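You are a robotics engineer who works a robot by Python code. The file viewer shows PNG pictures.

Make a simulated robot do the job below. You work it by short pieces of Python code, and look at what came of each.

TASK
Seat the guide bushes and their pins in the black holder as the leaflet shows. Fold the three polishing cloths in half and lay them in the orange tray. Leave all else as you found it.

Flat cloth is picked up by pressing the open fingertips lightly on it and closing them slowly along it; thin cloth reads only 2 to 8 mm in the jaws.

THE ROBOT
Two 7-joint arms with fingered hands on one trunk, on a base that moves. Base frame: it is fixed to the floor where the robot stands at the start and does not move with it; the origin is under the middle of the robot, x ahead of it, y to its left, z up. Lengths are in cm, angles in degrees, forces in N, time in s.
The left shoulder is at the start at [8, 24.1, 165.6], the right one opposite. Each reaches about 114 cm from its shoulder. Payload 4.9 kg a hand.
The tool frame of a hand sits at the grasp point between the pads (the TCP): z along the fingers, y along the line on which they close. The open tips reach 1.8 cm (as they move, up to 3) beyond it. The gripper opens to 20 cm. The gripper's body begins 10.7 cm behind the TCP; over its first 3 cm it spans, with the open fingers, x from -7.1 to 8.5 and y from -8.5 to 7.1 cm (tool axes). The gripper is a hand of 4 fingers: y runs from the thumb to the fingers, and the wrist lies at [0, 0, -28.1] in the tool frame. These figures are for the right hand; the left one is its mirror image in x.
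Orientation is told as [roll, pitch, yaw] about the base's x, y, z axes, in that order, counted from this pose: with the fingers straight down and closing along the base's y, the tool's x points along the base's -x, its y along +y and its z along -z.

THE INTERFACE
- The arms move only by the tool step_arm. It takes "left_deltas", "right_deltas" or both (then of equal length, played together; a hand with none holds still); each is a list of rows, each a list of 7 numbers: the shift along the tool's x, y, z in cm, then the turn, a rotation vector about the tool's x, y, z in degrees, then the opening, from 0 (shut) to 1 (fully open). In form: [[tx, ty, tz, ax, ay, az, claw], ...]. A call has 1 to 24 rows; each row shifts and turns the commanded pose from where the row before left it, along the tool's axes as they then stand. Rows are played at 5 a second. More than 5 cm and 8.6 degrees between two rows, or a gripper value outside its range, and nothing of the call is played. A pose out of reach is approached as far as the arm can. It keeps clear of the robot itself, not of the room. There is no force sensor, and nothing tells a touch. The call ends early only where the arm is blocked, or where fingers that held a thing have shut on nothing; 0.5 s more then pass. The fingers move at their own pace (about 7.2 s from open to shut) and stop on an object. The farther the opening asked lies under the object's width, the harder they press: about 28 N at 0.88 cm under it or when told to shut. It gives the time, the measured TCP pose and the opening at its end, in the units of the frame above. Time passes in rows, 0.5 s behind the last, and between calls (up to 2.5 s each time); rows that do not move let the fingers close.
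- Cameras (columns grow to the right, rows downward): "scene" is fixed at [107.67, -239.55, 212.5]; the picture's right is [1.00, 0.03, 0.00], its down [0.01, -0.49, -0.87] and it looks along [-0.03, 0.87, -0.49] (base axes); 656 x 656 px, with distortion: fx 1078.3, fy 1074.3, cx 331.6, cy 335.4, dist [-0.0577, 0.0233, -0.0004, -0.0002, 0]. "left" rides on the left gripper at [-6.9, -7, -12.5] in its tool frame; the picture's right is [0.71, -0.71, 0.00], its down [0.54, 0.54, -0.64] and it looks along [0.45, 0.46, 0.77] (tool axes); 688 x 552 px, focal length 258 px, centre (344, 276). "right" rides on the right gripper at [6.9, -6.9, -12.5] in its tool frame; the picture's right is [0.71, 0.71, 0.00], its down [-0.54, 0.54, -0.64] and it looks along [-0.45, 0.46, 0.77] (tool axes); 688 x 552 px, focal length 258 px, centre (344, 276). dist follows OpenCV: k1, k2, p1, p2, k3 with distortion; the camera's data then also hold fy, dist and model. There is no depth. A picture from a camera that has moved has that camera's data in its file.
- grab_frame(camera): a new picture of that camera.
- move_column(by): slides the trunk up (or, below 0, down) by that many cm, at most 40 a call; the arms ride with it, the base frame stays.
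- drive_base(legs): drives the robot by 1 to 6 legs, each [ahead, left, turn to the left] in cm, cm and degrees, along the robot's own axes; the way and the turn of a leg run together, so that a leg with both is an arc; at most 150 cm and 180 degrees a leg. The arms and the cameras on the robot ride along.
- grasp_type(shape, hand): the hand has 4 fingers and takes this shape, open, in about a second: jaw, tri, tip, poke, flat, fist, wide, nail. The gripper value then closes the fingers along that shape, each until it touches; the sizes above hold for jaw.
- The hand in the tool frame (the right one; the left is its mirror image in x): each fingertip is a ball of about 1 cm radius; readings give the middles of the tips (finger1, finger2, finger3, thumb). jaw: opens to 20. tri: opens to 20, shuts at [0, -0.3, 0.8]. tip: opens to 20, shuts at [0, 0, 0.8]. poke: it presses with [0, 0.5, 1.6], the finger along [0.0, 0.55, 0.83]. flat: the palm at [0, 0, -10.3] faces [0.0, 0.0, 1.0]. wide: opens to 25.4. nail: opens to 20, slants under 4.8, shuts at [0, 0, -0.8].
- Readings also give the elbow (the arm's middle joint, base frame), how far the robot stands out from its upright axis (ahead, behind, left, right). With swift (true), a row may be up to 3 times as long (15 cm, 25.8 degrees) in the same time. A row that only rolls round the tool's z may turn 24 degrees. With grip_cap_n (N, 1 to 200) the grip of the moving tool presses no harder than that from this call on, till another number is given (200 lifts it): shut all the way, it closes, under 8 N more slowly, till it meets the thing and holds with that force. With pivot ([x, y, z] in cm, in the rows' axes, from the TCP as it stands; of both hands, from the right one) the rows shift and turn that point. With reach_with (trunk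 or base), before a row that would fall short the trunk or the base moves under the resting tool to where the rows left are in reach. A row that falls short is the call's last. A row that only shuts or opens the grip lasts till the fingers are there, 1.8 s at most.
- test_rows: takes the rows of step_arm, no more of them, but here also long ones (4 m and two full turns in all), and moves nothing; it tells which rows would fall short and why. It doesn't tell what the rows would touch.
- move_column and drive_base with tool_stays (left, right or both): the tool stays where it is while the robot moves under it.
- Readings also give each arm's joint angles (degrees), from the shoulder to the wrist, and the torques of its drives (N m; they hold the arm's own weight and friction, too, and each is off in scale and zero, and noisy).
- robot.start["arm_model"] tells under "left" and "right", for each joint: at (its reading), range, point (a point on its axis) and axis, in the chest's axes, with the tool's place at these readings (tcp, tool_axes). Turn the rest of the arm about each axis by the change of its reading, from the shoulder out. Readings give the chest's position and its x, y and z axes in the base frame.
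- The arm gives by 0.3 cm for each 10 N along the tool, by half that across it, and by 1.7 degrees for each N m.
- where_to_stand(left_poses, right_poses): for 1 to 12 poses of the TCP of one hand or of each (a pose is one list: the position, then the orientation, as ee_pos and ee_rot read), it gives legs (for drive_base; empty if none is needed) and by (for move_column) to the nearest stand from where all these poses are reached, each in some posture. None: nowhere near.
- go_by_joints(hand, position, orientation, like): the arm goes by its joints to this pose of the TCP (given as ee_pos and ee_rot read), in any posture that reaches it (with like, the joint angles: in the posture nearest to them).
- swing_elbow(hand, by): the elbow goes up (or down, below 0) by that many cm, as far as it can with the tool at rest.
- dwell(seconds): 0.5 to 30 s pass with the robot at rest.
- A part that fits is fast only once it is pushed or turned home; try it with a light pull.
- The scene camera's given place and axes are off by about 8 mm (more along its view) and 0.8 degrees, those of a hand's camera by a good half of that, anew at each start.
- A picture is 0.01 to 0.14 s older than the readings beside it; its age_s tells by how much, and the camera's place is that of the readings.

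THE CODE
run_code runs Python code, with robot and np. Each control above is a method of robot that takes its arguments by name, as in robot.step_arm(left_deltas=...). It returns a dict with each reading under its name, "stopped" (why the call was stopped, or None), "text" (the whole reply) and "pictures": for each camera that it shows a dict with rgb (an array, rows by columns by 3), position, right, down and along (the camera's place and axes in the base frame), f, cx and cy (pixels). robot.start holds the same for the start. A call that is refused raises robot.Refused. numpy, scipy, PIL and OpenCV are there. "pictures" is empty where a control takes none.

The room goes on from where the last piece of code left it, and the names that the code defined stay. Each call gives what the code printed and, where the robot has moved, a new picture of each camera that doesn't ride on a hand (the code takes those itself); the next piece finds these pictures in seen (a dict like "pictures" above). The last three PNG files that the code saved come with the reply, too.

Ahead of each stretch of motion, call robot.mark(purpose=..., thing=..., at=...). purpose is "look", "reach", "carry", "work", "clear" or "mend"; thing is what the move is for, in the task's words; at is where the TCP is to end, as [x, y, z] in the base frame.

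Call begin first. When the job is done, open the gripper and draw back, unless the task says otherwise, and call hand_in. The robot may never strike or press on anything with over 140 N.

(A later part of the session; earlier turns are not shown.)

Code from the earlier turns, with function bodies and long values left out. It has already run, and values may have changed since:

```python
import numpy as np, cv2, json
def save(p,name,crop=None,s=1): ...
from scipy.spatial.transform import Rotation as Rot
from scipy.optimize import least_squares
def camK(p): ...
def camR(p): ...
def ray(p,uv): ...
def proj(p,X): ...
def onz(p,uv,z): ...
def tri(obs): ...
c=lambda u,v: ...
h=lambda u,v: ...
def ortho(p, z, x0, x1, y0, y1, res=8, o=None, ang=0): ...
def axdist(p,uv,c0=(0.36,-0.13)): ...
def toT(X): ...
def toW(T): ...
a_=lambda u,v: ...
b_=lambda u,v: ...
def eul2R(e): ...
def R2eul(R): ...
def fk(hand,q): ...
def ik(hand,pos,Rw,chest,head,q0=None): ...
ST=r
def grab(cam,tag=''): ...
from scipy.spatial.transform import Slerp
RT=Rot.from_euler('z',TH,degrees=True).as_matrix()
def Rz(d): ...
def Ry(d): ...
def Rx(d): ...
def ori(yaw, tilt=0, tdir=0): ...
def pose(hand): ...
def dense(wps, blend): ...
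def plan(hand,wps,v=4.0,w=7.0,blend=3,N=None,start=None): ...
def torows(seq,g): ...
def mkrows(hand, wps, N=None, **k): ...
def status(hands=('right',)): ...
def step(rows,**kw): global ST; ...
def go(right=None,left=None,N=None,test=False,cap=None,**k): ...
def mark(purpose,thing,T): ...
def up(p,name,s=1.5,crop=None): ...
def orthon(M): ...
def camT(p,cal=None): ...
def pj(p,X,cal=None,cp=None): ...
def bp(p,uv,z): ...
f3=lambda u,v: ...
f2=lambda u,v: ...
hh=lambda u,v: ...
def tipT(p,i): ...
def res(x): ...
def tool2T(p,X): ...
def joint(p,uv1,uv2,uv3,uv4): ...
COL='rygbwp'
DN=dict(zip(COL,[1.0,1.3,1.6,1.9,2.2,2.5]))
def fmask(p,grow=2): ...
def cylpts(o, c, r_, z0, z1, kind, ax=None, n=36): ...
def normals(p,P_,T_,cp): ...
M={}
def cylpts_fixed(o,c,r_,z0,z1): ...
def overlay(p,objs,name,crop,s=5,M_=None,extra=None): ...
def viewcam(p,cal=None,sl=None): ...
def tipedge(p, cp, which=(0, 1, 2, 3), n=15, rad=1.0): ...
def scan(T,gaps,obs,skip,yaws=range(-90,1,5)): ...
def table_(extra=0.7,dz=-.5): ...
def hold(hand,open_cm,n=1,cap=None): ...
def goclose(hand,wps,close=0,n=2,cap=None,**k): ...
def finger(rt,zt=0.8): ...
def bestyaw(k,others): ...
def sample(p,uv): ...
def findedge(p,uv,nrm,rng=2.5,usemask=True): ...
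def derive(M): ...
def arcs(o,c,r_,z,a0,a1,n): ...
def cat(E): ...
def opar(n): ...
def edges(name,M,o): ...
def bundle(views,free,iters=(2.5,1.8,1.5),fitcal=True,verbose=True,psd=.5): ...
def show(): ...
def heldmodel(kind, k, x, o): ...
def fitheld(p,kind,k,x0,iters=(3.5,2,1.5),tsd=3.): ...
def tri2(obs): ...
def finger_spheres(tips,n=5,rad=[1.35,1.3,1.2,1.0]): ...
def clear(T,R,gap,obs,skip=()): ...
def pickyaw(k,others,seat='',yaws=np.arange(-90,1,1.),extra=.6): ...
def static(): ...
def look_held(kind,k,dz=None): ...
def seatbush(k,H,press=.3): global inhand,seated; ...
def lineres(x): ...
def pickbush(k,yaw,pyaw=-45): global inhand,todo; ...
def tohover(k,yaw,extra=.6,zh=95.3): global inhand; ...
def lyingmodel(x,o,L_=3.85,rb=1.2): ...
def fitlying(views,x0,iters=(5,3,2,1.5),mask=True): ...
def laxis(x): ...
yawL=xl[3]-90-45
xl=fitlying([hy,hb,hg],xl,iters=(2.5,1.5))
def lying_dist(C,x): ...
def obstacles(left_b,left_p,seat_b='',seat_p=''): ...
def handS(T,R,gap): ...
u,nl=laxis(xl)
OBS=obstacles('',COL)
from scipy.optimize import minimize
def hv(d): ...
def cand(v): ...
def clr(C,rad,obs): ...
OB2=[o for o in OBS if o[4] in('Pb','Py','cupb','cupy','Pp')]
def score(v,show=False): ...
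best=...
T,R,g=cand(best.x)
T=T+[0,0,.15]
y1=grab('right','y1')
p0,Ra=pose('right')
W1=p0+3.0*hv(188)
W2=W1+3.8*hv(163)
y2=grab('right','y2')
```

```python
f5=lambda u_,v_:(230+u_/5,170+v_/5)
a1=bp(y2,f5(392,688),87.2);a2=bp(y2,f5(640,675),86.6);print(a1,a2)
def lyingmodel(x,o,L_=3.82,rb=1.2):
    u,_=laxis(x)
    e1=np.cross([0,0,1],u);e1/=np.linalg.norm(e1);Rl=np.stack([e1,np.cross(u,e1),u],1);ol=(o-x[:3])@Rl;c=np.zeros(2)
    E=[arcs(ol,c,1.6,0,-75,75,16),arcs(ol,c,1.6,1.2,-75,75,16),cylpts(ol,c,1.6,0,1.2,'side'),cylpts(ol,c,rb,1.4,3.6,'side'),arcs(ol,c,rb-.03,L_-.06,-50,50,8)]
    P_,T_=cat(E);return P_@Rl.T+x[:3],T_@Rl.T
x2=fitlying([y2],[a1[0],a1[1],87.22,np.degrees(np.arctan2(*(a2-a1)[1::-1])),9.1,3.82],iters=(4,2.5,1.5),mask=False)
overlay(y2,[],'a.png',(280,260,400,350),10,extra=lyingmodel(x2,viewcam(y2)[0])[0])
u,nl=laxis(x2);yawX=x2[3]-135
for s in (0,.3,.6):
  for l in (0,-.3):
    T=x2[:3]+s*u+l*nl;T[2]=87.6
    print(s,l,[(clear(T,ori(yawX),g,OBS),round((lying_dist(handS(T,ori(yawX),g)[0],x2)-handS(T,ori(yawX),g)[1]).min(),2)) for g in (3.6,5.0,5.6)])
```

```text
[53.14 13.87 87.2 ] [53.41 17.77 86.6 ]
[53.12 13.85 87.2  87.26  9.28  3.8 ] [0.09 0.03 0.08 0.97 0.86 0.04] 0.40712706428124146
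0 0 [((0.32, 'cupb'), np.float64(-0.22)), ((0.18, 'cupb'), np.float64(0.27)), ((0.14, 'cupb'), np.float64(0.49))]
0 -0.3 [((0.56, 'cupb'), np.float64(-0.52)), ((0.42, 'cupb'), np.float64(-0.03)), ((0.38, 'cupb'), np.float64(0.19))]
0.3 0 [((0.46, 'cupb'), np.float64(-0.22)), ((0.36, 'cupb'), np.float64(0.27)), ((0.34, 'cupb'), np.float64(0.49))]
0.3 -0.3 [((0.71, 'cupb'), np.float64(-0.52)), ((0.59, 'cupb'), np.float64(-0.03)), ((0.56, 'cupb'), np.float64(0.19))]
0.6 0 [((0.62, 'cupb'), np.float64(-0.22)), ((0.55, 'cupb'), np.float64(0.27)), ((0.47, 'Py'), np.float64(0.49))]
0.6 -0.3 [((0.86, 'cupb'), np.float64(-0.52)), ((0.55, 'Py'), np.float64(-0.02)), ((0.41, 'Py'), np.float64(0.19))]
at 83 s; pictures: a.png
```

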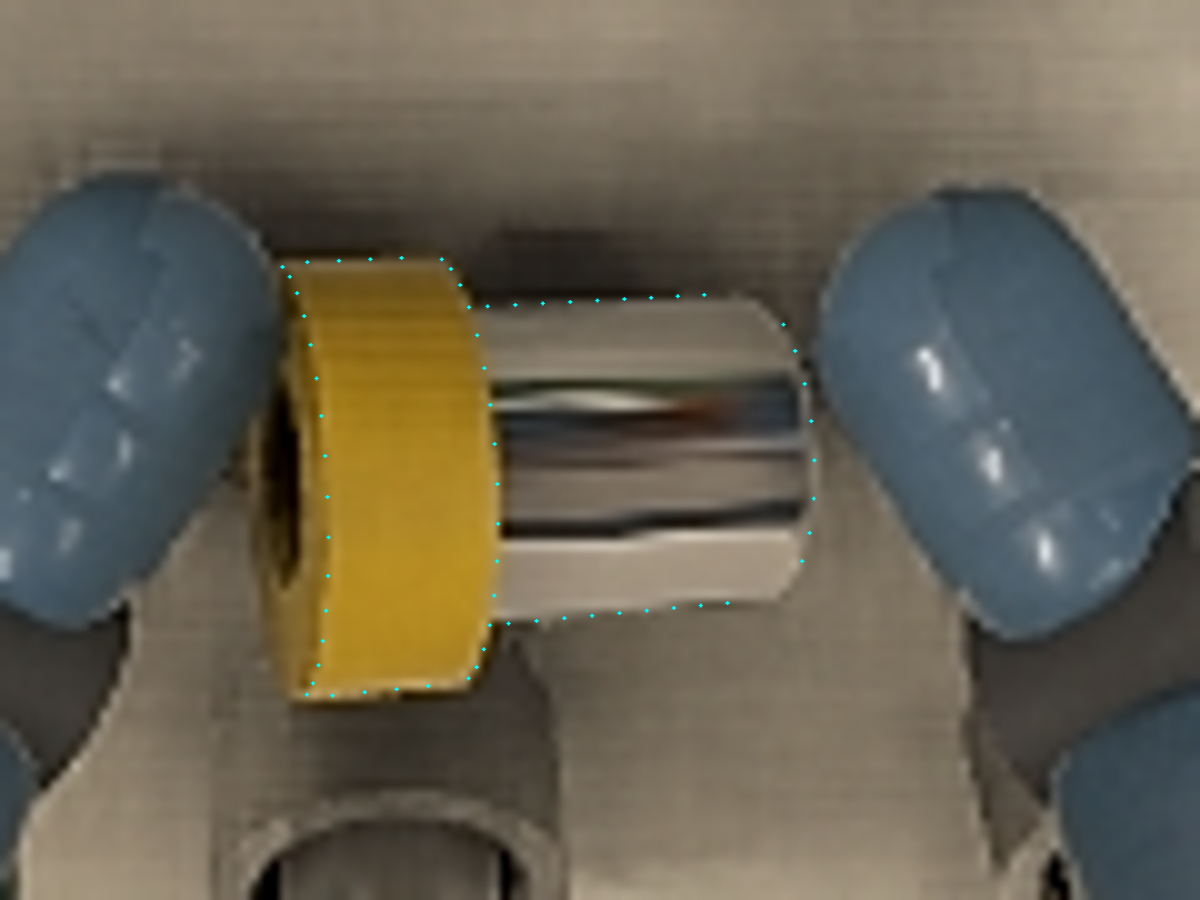

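```python
TG=x2[:3]+.35*u;TG[2]=87.62;RG=ori(yawX)
p0,Ra=pose('right')
wps=[(p0+[0,-.5,.3],Ra,5.3),(p0+[0.3,-.6,3.4],Ra,5.3),(TG+[0,0,3.4],RG,5.3),(TG,RG,5.3)]
seq,uk=plan('right',wps,v=.4,w=2,blend=[.3,1,.8])
print([(round(clr(*handS(T_,R_,6.2 if u_<1.5 else 5.3),OB2),1),round((lying_dist(handS(T_,R_,6.2 if u_<1.5 else 5.3)[0],x2)-handS(T_,R_,5.3)[1]).min(),1)) for (T_,R_),u_ in zip(seq[1:],uk)])
def upright(Rg,uw,hdg):
    ax=np.cross(uw,[0,0,-1]);R1=Rot.from_rotvec(ax/np.linalg.norm(ax)*np.arccos(-uw[2])).as_matrix()@Rg
    return Rz(hdg-np.degrees(np.arctan2(R1[1,2],R1[0,2])))@R1
RF=upright(RG,u,0);print(RF)
chest=np.array(ST['chest position']);q=np.array(ST['right_joint angles'])
seq,uk=plan('right',[(TG+[0,0,8],RG),((44,30,101),Slerp([0,1],Rot.from_matrix([RG,RF]))(.4).as_matrix()),((38.5,59.7,98),RF),((38.5,59.7,91),RF)],start=(TG,RG),v=5,w=10,blend=4)
for T_,R_ in seq[::2]:
    q,e,pp=ik('right',toW(T_),RT@R_,chest,37.3,q);print(T_,q.round(0),round(e,2),toT(pp[3]),toT(pp[5]))
```

```text
[(np.float64(2.9), np.float64(0.2)), (np.float64(3.0), np.float64(0.2)), (np.float64(3.1), np.float64(0.4)), (np.float64(3.2), np.float64(0.6)), (np.float64(3.3), np.float64(0.8)), (np.float64(3.6), np.float64(0.6)), (np.float64(3.7), np.float64(0.7)), (np.float64(3.8), np.float64(0.9)), (np.float64(3.7), np.float64(1.1)), (np.float64(3.5), np.float64(1.2)), (np.float64(3.2), np.float64(1.3)), (np.float64(2.8), np.float64(1.4)), (np.float64(2.5), np.float64(1.4)), (np.float64(2.2), np.float64(1.5)), (np.float64(1.9), np.float64(1.6)), (np.float64(1.7), np.float64(1.6)), (np.float64(1.6), np.float64(1.7)), (np.float64(1.3), np.float64(1.7)), (np.float64(0.9), np.float64(1.7)), (np.float64(0.8), np.float64(1.6)), (np.float64(0.8), np.float64(1.5)), (np.float64(0.8), np.float64(1.2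)), (np.float64(0.8), np.float64(1.0)), (np.float64(0.8), np.float64(0.8)), (np.float64(0.6), np.float64(0.6)), (np.float64(0.5), np.float64(0.5)), (np.float64(0.4), np.float64(0.4)), (np.float64(0.4), np.float64(0.4))]
[[-0.11 -0.11  0.99]
 [-0.71  0.71  0.  ]
 [-0.7  -0.7  -0.16]]
[53.14 14.2  87.62] [ 48.  64. -88.  64.  65. -80. -26.] 0.0 [ 13.35   6.39 124.49] [ 53.15  14.2  115.69]
[52.62 15.1  95.  ] [ 51.  67. -87.  72.  68. -86. -21.] 0.0 [ 12.84   4.09 127.3 ] [ 52.63  15.1  123.07]
[49.47 20.55 97.78] [ 56.  68. -94.  96.  54. -86. -14.] 0.0 [ 10.05   1.57 127.4 ] [ 44.21  25.01 124.99]
[ 45.62  27.21 100.04] [  56.   69. -102.  114.   38.  -89.   -8.] 0.0 [  9.96   1.3  127.8 ] [ 34.31  34.75 124.6 ]
[ 43.11  34.83 100.51] [  49.   70. -112.  122.   20.  -95.   -4.] 0.0 [ 13.42   4.46 127.66] [ 25.9   43.46 120.94]
[41.56 43.16 99.67] [  37.   70. -122.  122.    3. -101.   -2.] 0.0 [ 18.38  11.02 126.84] [ 19.29  50.77 114.96]
[40.02 51.49 98.83] [  24.   69. -129.  118.   -9. -106.   -4.] 0.0 [ 22.3   19.33 126.02] [ 14.1   56.08 108.58]
[38.79 58.14 97.61] [  13.   69. -137.  111.  -19. -108.   -8.] 0.0 [ 24.24  26.68 125.77] [ 11.09  58.15 102.13]
[38.5 59.7 91. ] [  10.   63. -138.  101.  -20. -105.   -5.] 0.0 [ 22.4   29.46 121.45] [10.8  59.71 95.52]
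at 83 s; pictures: none, as the robot has not moved
```

```python
mark('mend','yellow guide bush',TG)
go(right=wps,v=1.5,w=5,blend=[.3,1,.8])
y3=grab('right','y3');bundle([(y3,static(),None)],[],fitcal=False)
x3=fitlying([y3],x2,iters=(4,2.5,1.5),mask=False)
overlay(y3,['Pb'],'a.png',(250,190,430,340),7,extra=lyingmodel(x3,viewcam(y3)[0])[0])
p0,Ra=pose('right');u,nl=laxis(x3);print('centre axial',(p0-[0,0,.8]-x3[:3])@u,'lateral',(p0-x3[:3])@nl)
```

```text
t=84.8 right T=[53.19 14.18 87.59] eul=[  0.1   0.2 -47.9] gap=5.32 q=[48.3, 63.5, -88.0, 65.0, 65.1, -80.5, -25.3] stop=None
med 0.25 []
y3 [ 0.01  0.01 -0.03 -0.01 -0.03 -0.03]
[53.08 13.86 87.29 87.23  8.95  3.73] [0.05 0.02 0.06 0.62 0.76 0.03] 0.29147580567373815
centre axial 0.39418920103936983 lateral 0.09191244698262102
at 85 s; pictures: scene, a.png
```

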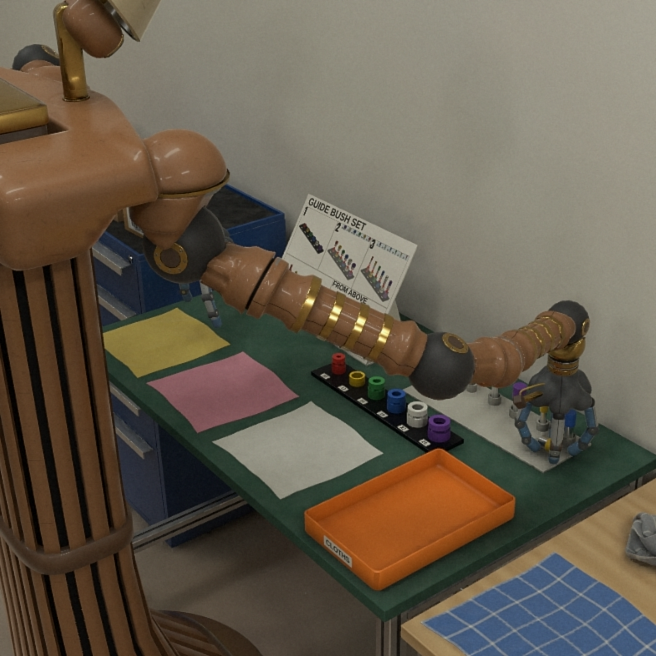

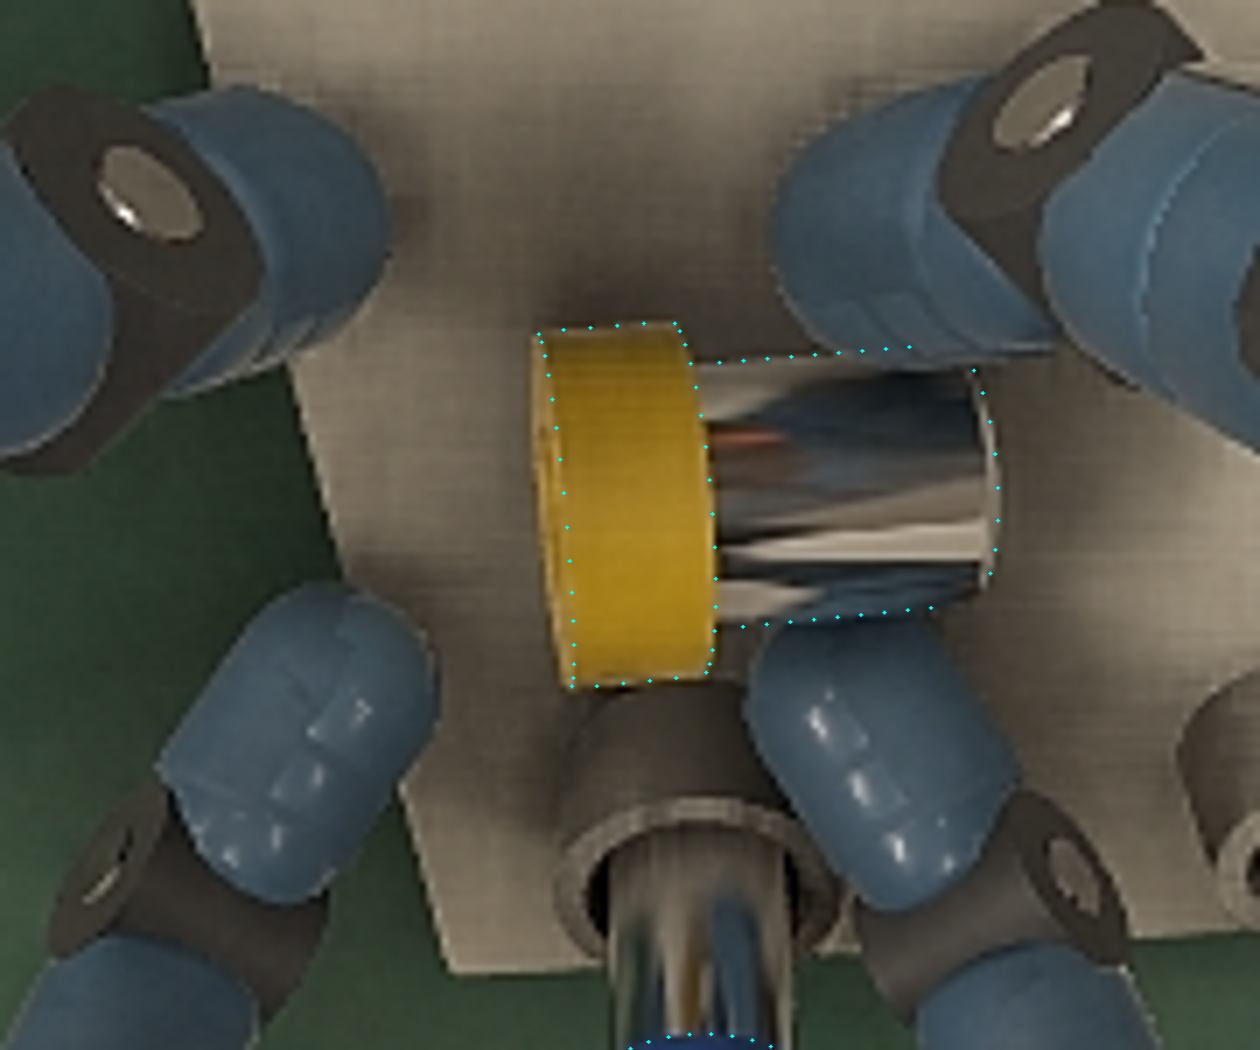

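```python
hold('right',0,1,cap=4)
print(ST['right_fingertips'])
y4=grab('right','y4');bundle([(y4,static(),None)],[],fitcal=False)
x4=fitlying([y4],x3,iters=(4,2.5,1.5),mask=False)
overlay(y4,['Pb'],'a.png',(250,190,430,340),7,extra=lyingmodel(x4,viewcam(y4)[0])[0])
```

```text
t=86.9 right T=[53.18 14.19 87.52] eul=[  0.    0.2 -47.8] gap=2.11 q=[48.3, 63.4, -88.0, 64.9, 65.1, -80.5, -25.3] stop=None
[[2.66, -0.11, 0.83], [0.06, 2.87, 0.83], [-1.1, -0.09, 0.75], [0.05, -1.43, 0.69]]
med 0.3 []
y4 [ 0.02  0.01 -0.03 -0.02 -0.03 -0.04]
[53.19 14.11 87.39 88.86 10.73  3.53] [0.06 0.02 0.07 0.74 0.92 0.04] 0.4753118749401462
at 87 s; pictures: scene, a.png
```

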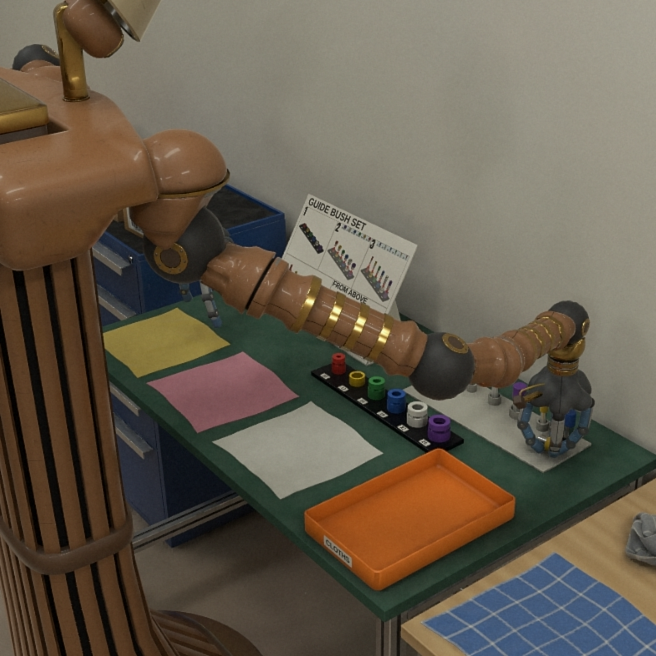

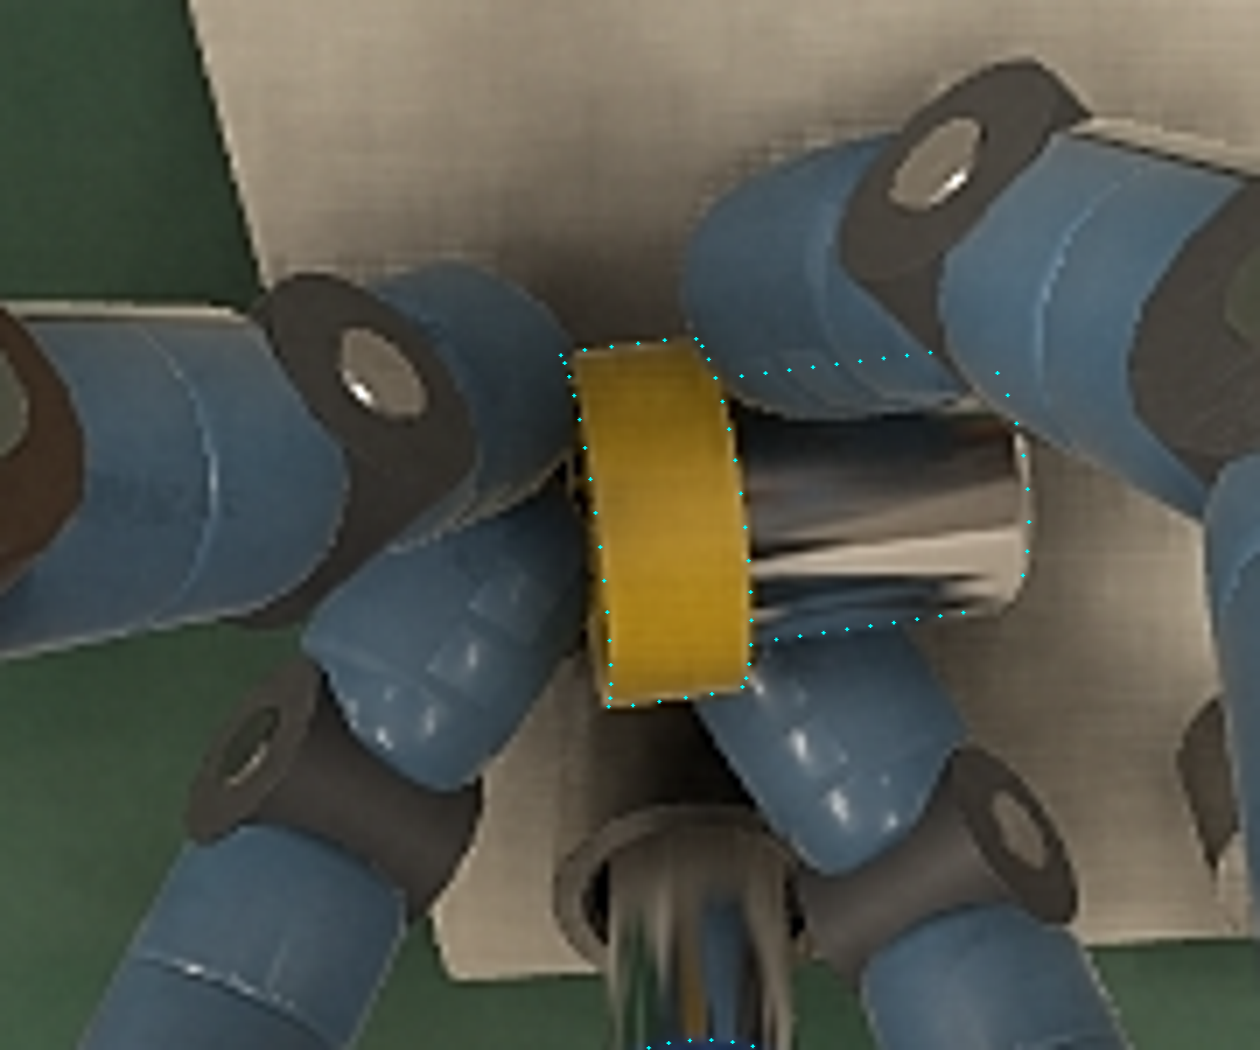

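```python
p0,Ra=pose('right')
mark('mend','yellow guide bush',(38.5,59.7,94))
go(right=[(p0+[0,0,2],Ra),(p0+[-2.5,.8,6],Ra)],v=1.5,blend=1)
print(ST['right_fingertips'])
y5=grab('right','y5');bundle([(y5,static(),None)],[],fitcal=False)
p1,Rb=pose('right');x0=x4.copy();x0[:3]+=p1-p0;x0[5]=3.75
x5=fitlying([y5],x0,iters=(3,2,1.5),mask=False)
overlay(y5,['Pb'],'a.png',(250,190,430,340),7,extra=lyingmodel(x5,viewcam(y5)[0])[0]);print(x5-x0)
```

```text
t=88.4 right T=[50.67 14.91 93.57] eul=[  0.1   0.1 -47.9] gap=2.11 q=[53.6, 66.1, -88.0, 77.2, 66.2, -86.3, -19.6] stop=None
[[2.66, -0.11, 0.83], [0.06, 2.87, 0.83], [-1.18, -0.14, 0.68], [0.05, -1.43, 0.69]]
med 0.245 []
y5 [ 0.01 -0.04 -0.07  0.02 -0.01 -0.06]
[50.67 14.83 93.47 88.08 11.1   3.78] [0.05 0.03 0.07 0.82 0.98 0.04] 0.3615791158245007
[-0.01 -0.    0.03 -0.78  0.37  0.03]
at 88 s; pictures: scene, a.png
```

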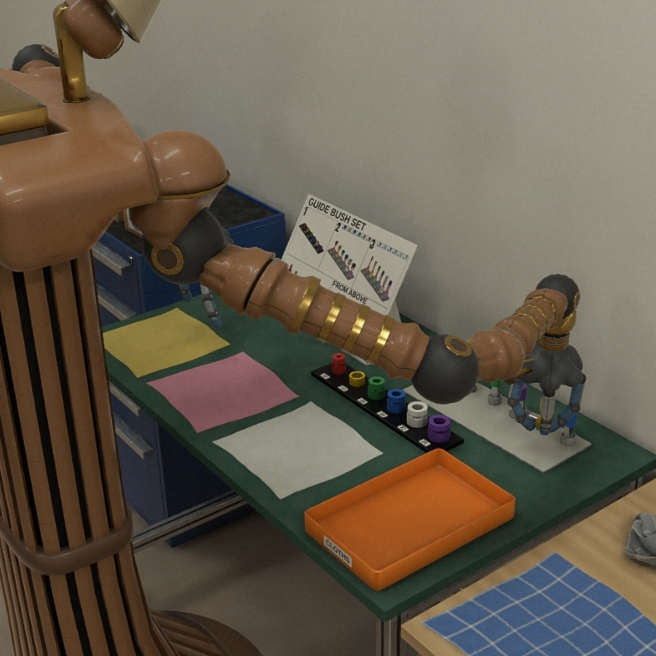

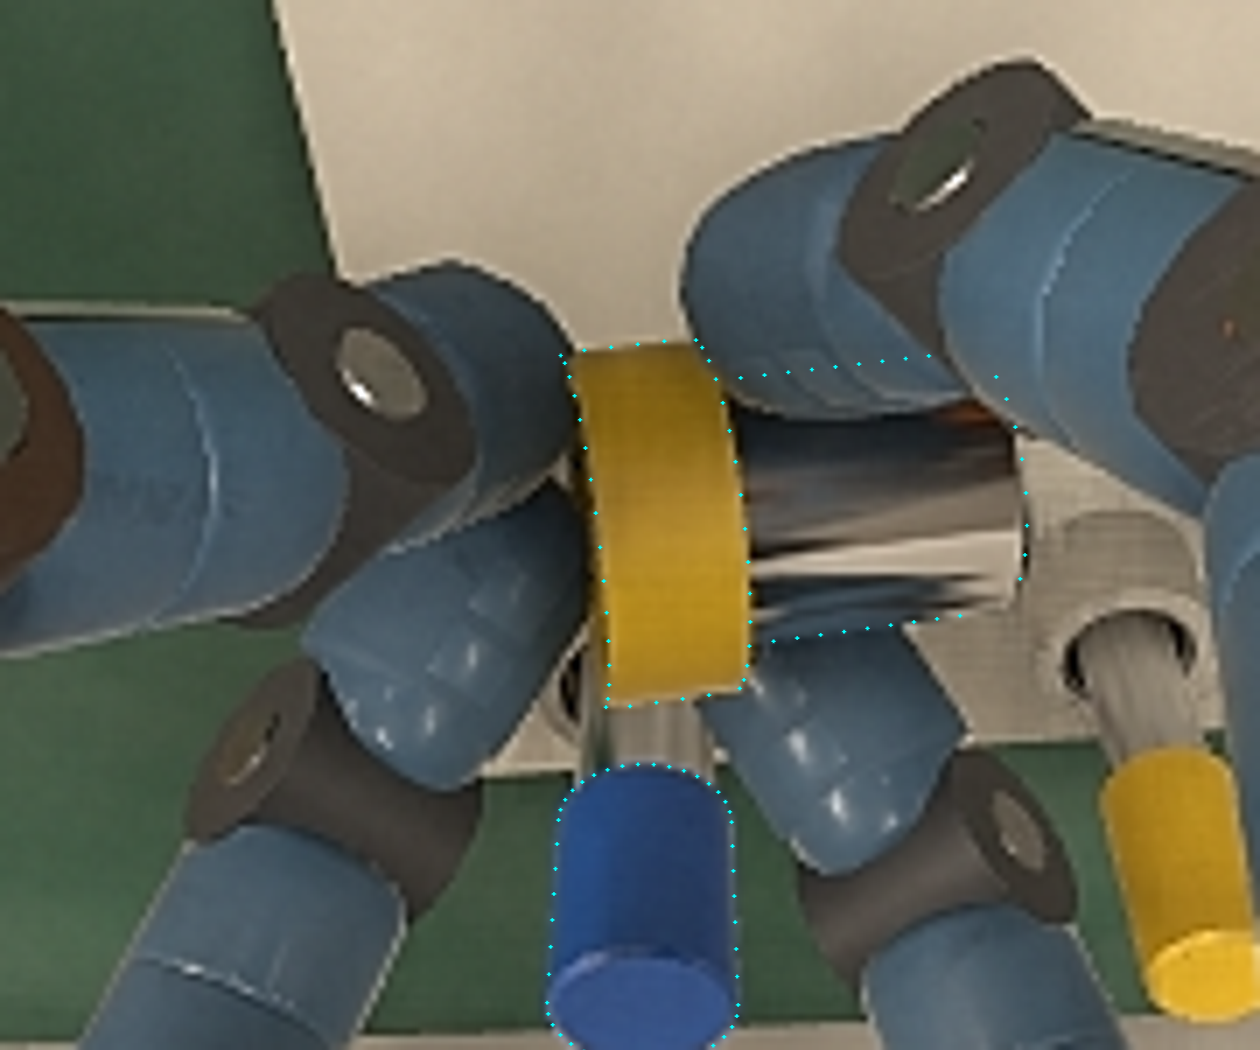

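```python
def laxis3(x): return laxis(x)[0]
p1,Rb=pose('right');uw=laxis(x5)[0]
ut=Rb.T@uw;ct=Rb.T@(x5[:3]-p1);print(ut,ct)
RF=upright(Rb,uw,0);Sy=np.array([M['Sya'],M['Syb']])
TF=np.r_[Sy,93.3]-RF@ct;print(TF)
mid=Slerp([0,1],Rot.from_matrix([Rb,RF]))(.4).as_matrix()
wps=[((44,29,100),mid),(TF+[-.5,-1.5,4.5],RF),(TF,RF)]
go(right=wps,v=3.2,w=6,blend=[5,2],test=True)
```

```text
[0.71 0.68 0.19] [-0.06 -0.05  0.1 ]
[38.43 59.65 93.24]
22 rows every row is in reach
right fingertips at the last pose, as now bent (base frame): [[107.0, -34.0, 91.2], [104.5, -30.9, 91.2], [105.7, -31.6, 94.0], [106.8, -33.0, 94.1]]
at 88 s; pictures: scene
```

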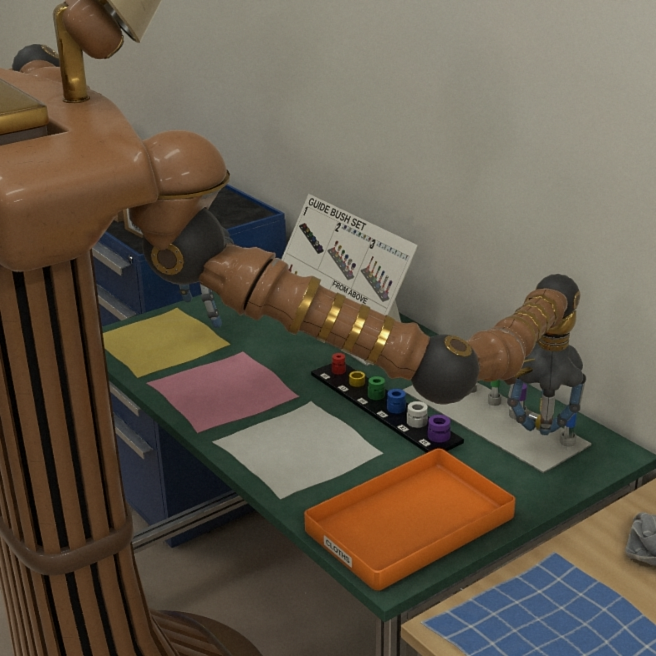

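```python
go(right=wps,v=3.2,w=6,blend=[5,2])
print(ST['right_fingertips'],toT(ST['right_elbow']))
y6=grab('right','y6');inhand='y';bundle([(y6,static(),None)],[],fitcal=False)
save(y6,'r.png',s=2);save(seen['scene'] if False else grab('scene'),'s.png',(270,300,430,430),7)
```

```text
t=93.9 right T=[38.49 59.71 93.22] eul=[-74.1 -44.7  78.6] gap=2.13 q=[25.1, 52.3, -128.8, 105.7, -35.4, -97.3, -23.9] stop=None
[[2.71, -0.13, 0.71], [0.06, 2.87, 0.83], [-1.13, -0.12, 0.74], [0.05, -1.43, 0.69]] [ 15.54  21.63 114.7 ]
med 0.41500000000000004 []
y6 [ 0.03 -0.09 -0.06 -0.04  0.04  0.04]
at 94 s; pictures: scene, r.png, s.png
```

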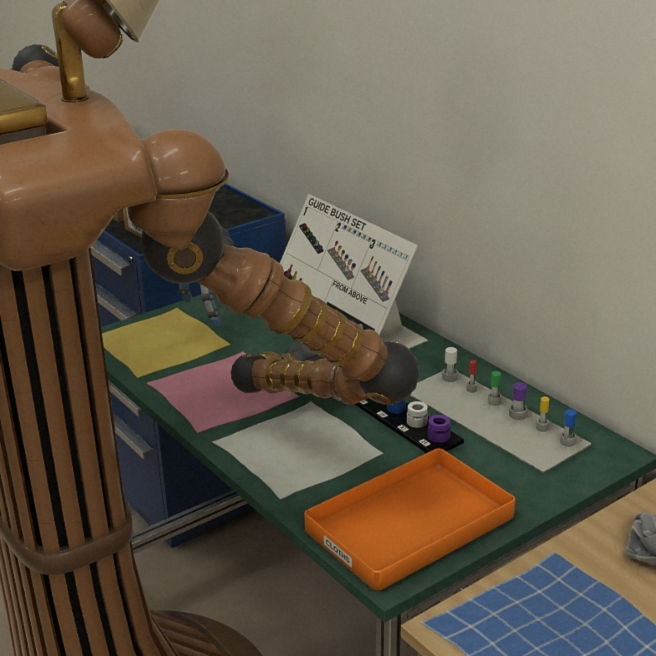

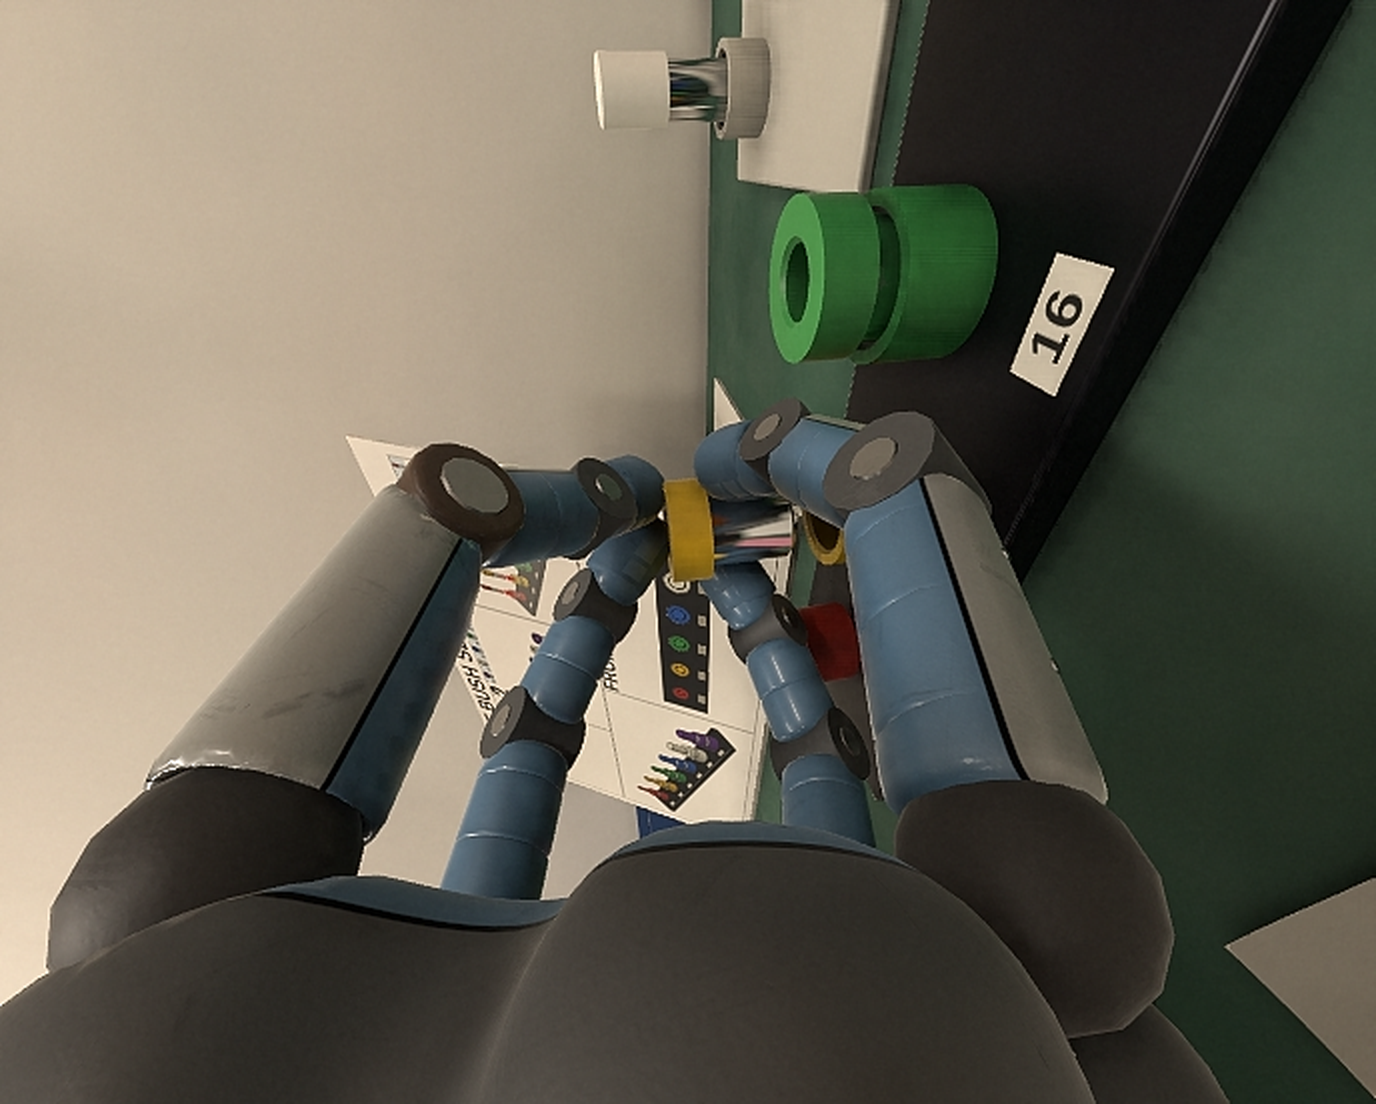

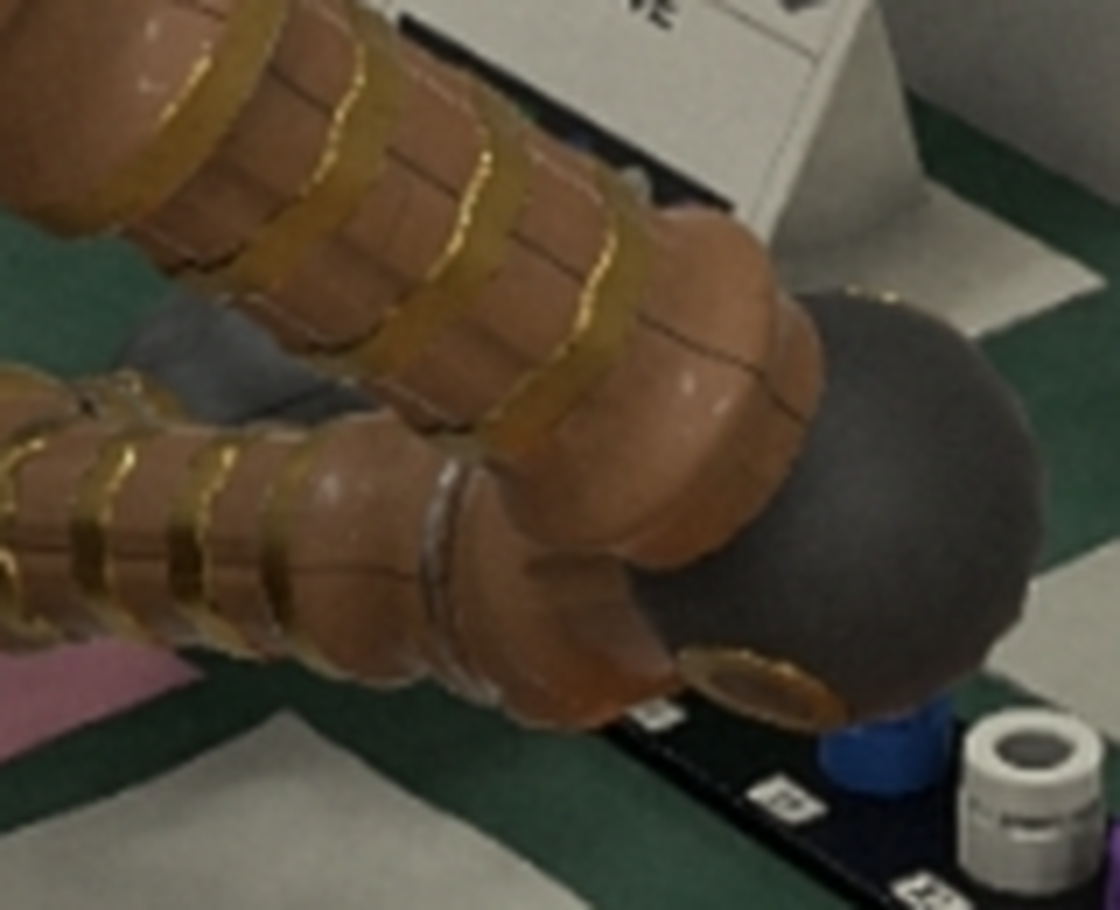

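```python
def sidemodel(x,o,L_=3.8):
    # x: top centre, tilt about a,b (deg), collar radius, body radius
    Rl=Rot.from_rotvec(np.radians([x[3],x[4],0])).as_matrix();ol=(o-x[:3])@Rl;c=np.zeros(2)
    sP,sT=cylpts(ol,c,x[6],-3.6,-1.5,'side');ph=np.arctan2(ol[1],ol[0]);keep=(sP[:,:2]@[-np.sin(ph),np.cos(ph)])>0
    E=[arcs(ol,c,x[5],0,-75,75,16),arcs(ol,c,x[5],-1.2,-75,75,16),cylpts(ol,c,x[5],-1.2,0,'side'),(sP[~keep],sT[~keep]),arcs(ol,c,x[6]-.05,-L_+.04,-60,10,8)]
    P_,T_=cat(E);return P_@Rl.T+x[:3],T_@Rl.T
def fitside(p,x0):
    cp=viewcam(p);x=np.array(x0,float);dl=cp[0]-camT(p)[0]
    t1,t2=[tool2T(p,p['tips'][i])+dl for i in (0,1)]
    for rng in (3,2,1.5):
        P_,T_=sidemodel(x,cp[0]);uv,nr=normals(p,P_,T_,cp);e,ok=findedge(p,uv,nr,rng,False)
        def f(x):
            d=((pj(p,sidemodel(x,cp[0])[0],cp=cp)-e)*nr).sum(1)[ok]/.3;ax=Rot.from_rotvec(np.radians([x[3],x[4],0])).apply([0,0,1.])
            dd=[np.linalg.norm(np.cross(t-x[:3],ax)) for t in (t1,t2)]
            return np.r_[.6*np.sign(d)*np.sqrt(2*np.log1p(d*d/2)),(x-x0)/[.5,.5,.3,2.5,2.5,.012,.04],(dd[0]-dd[1])/.15]
        s=least_squares(f,x);x=s.x
    ax=Rot.from_rotvec(np.radians([x[3],x[4],0])).apply([0,0,1.])
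    print(x,np.sqrt(np.diag(np.linalg.inv(s.jac.T@s.jac))),'foot',x[:3]-3.8*ax,'tips',t1,t2);return x,ax
bundle([(y6,['Pw','Dg','sg','sr'],None)],[],fitcal=False)
p0,Ra=pose('right')
xs,ax=fitside(y6,np.r_[p0+Ra@ct,0,0,1.6,1.2]);print(Sy)
overlay(y6,['Pw','Dg','Sg','Sy','sr'],'a.png',(280,10,520,350),4,extra=sidemodel(xs,viewcam(y6)[0])[0]);
overlay(y6,['Sy'],'b.png',(320,220,440,310),11,extra=sidemodel(xs,viewcam(y6)[0])[0]);
```

```text
med 0.3 []
y6 [ 0.05  0.02  0.12 -0.19  0.02  0.07]
[38.56 59.79 93.26  0.12  1.03  1.6   1.2 ] [0.07 0.06 0.03 0.58 0.78 0.01 0.02] foot [38.49 59.8  89.46] tips [38.9  57.79 91.45] [38.99 61.79 91.24]
[38.54 59.66]
at 94 s; pictures: a.png, b.png
```

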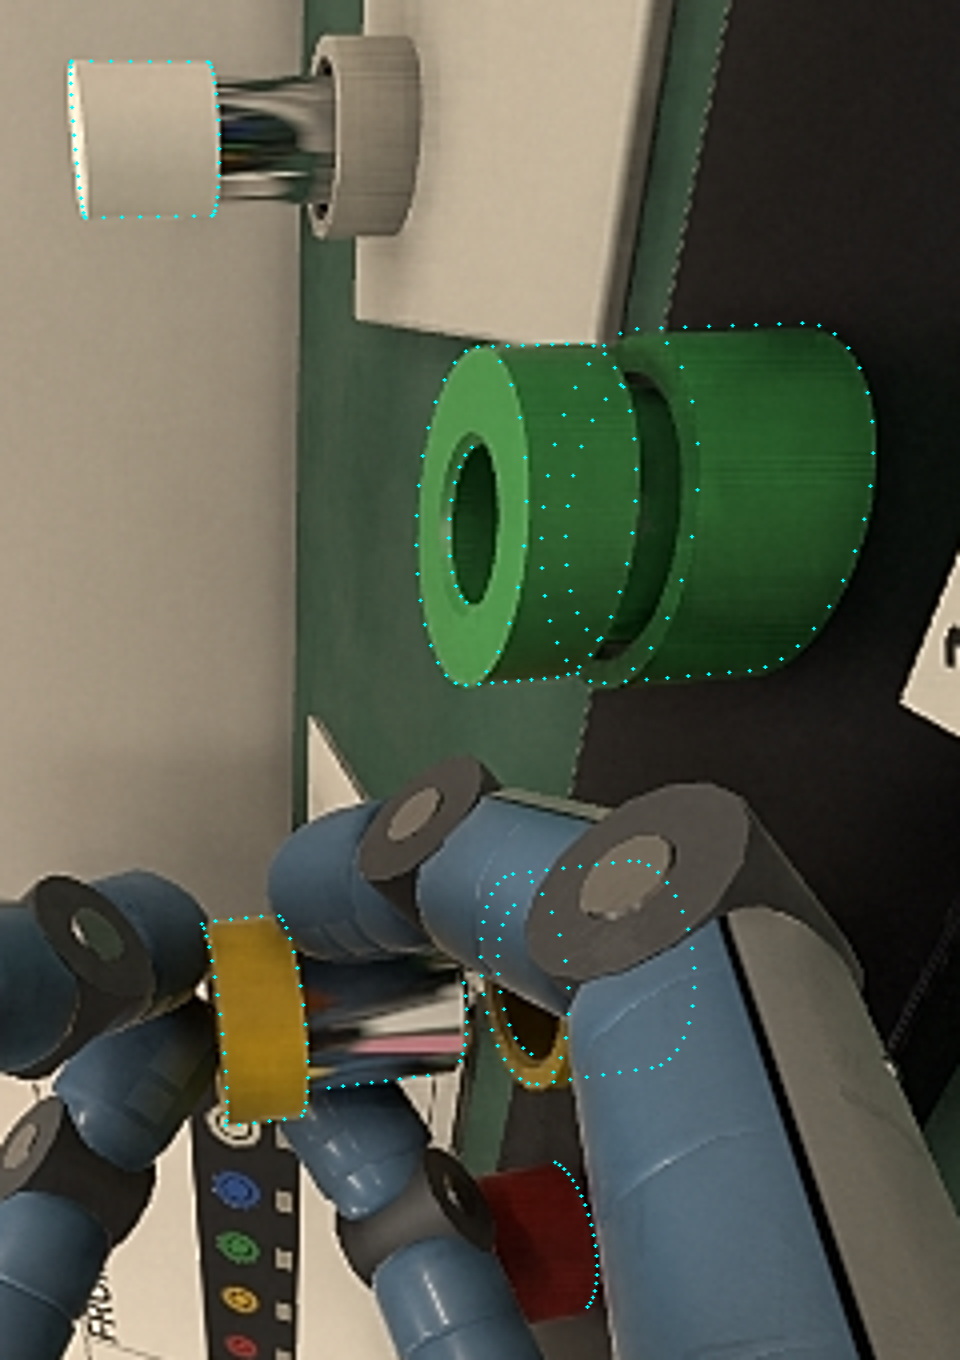

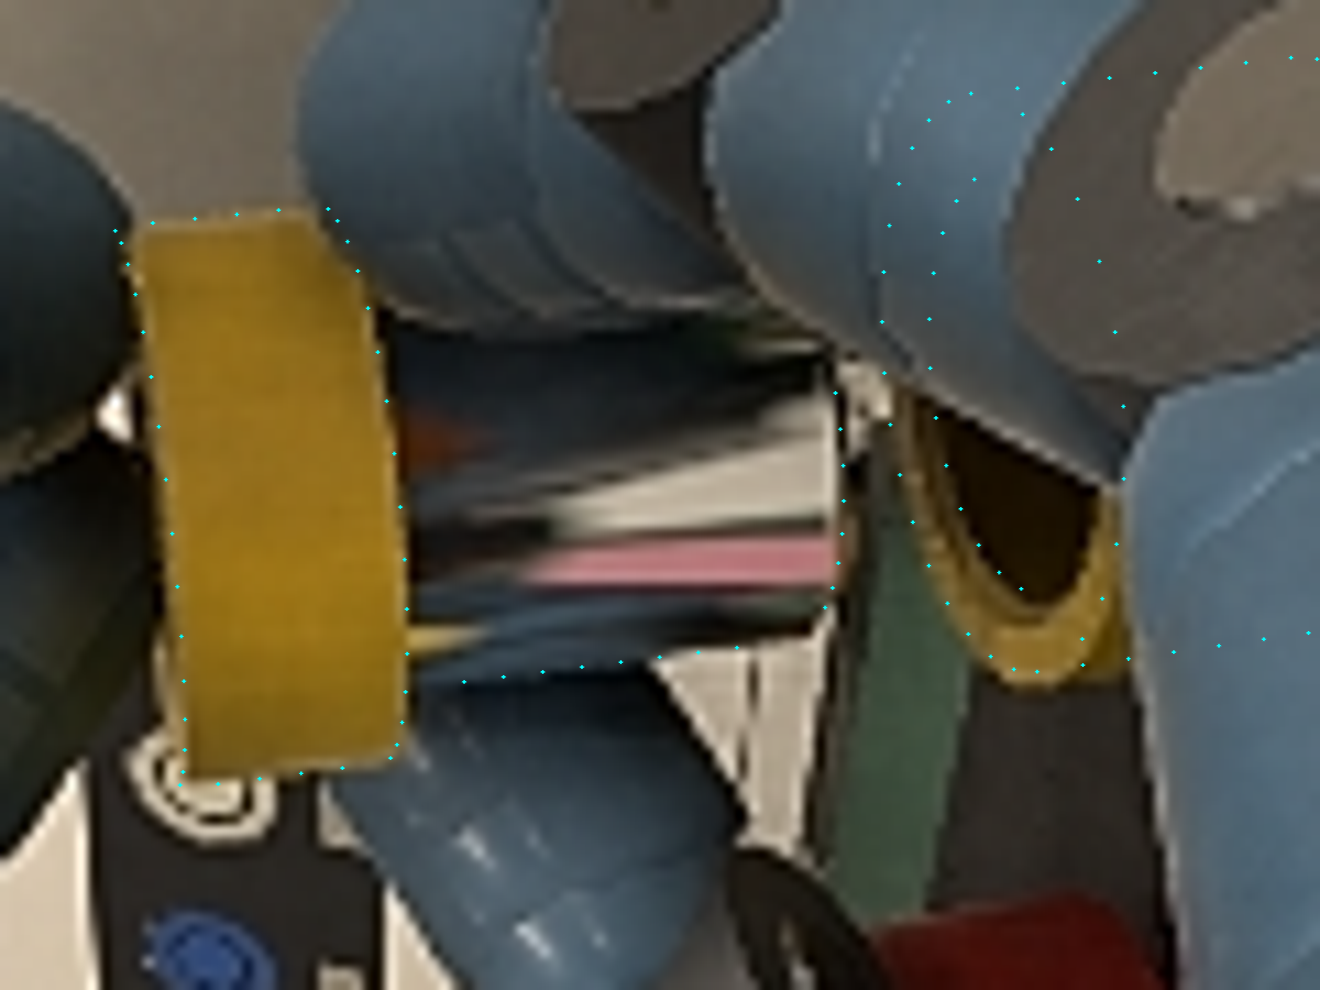

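```python
_edges=edges
def edges(name,M,o):
    if name[0]=='u':
        k=name[1];i=COL.index(k);c=np.array([M['S0a']+(i-2.5)*M['Sda'],M['S0b']+(i-2.5)*M['Sdb']]);r_=DN[k]/2+M['xSR']
        return cat([arcs(o,c,r_,M['Sz0'],-75,75,20),arcs(o,c,r_,M['Sz'],-75,75,16),cylpts(o,c,r_,M['Sz0'],M['Sz'],'side')])
    if name[0]=='v':
        k=name[1];i=COL.index(k);c=np.array([M['S0a']+(i-2.5)*M['Sda'],M['S0b']+(i-2.5)*M['Sdb']])
        return cat([arcs(o,c,DN[k]/2+M['xSR'],M['Sz'],-175,-60,20),arcs(o,c,DN[k]/2+M['xSh'],M['Sz']-.07,-170,-70,14)])
    return _edges(name,M,o)
_opar=opar
def opar(n): return _opar('S'+n[1]) if n[0] in 'uv' else _opar(n)
y6['loose']=4;y6['mask']=np.zeros_like(y6['mask'])
bundle([(y6,['Pw','ug','vy','sr'],None)],[],fitcal=False,iters=(3.5,2.5,1.5))
xs,ax=fitside(y6,xs);print(Sy)
overlay(y6,['Pw','ug','vy','sr'],'a.png',(280,10,520,350),4,extra=sidemodel(xs,viewcam(y6)[0])[0]);
overlay(y6,['vy'],'b.png',(320,220,440,310),11,extra=sidemodel(xs,viewcam(y6)[0])[0]);
```

```text
med 0.305 []
y6 [-0.11 -0.11  0.28 -0.19 -0.12  0.08]
[38.62 59.71 93.27  0.37  1.1   1.61  1.2 ] [0.07 0.06 0.03 0.58 0.78 0.01 0.02] foot [38.55 59.74 89.47] tips [39.   57.69 91.42] [39.08 61.69 91.21]
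[38.54 59.66]
at 94 s; pictures: a.png, b.png
```

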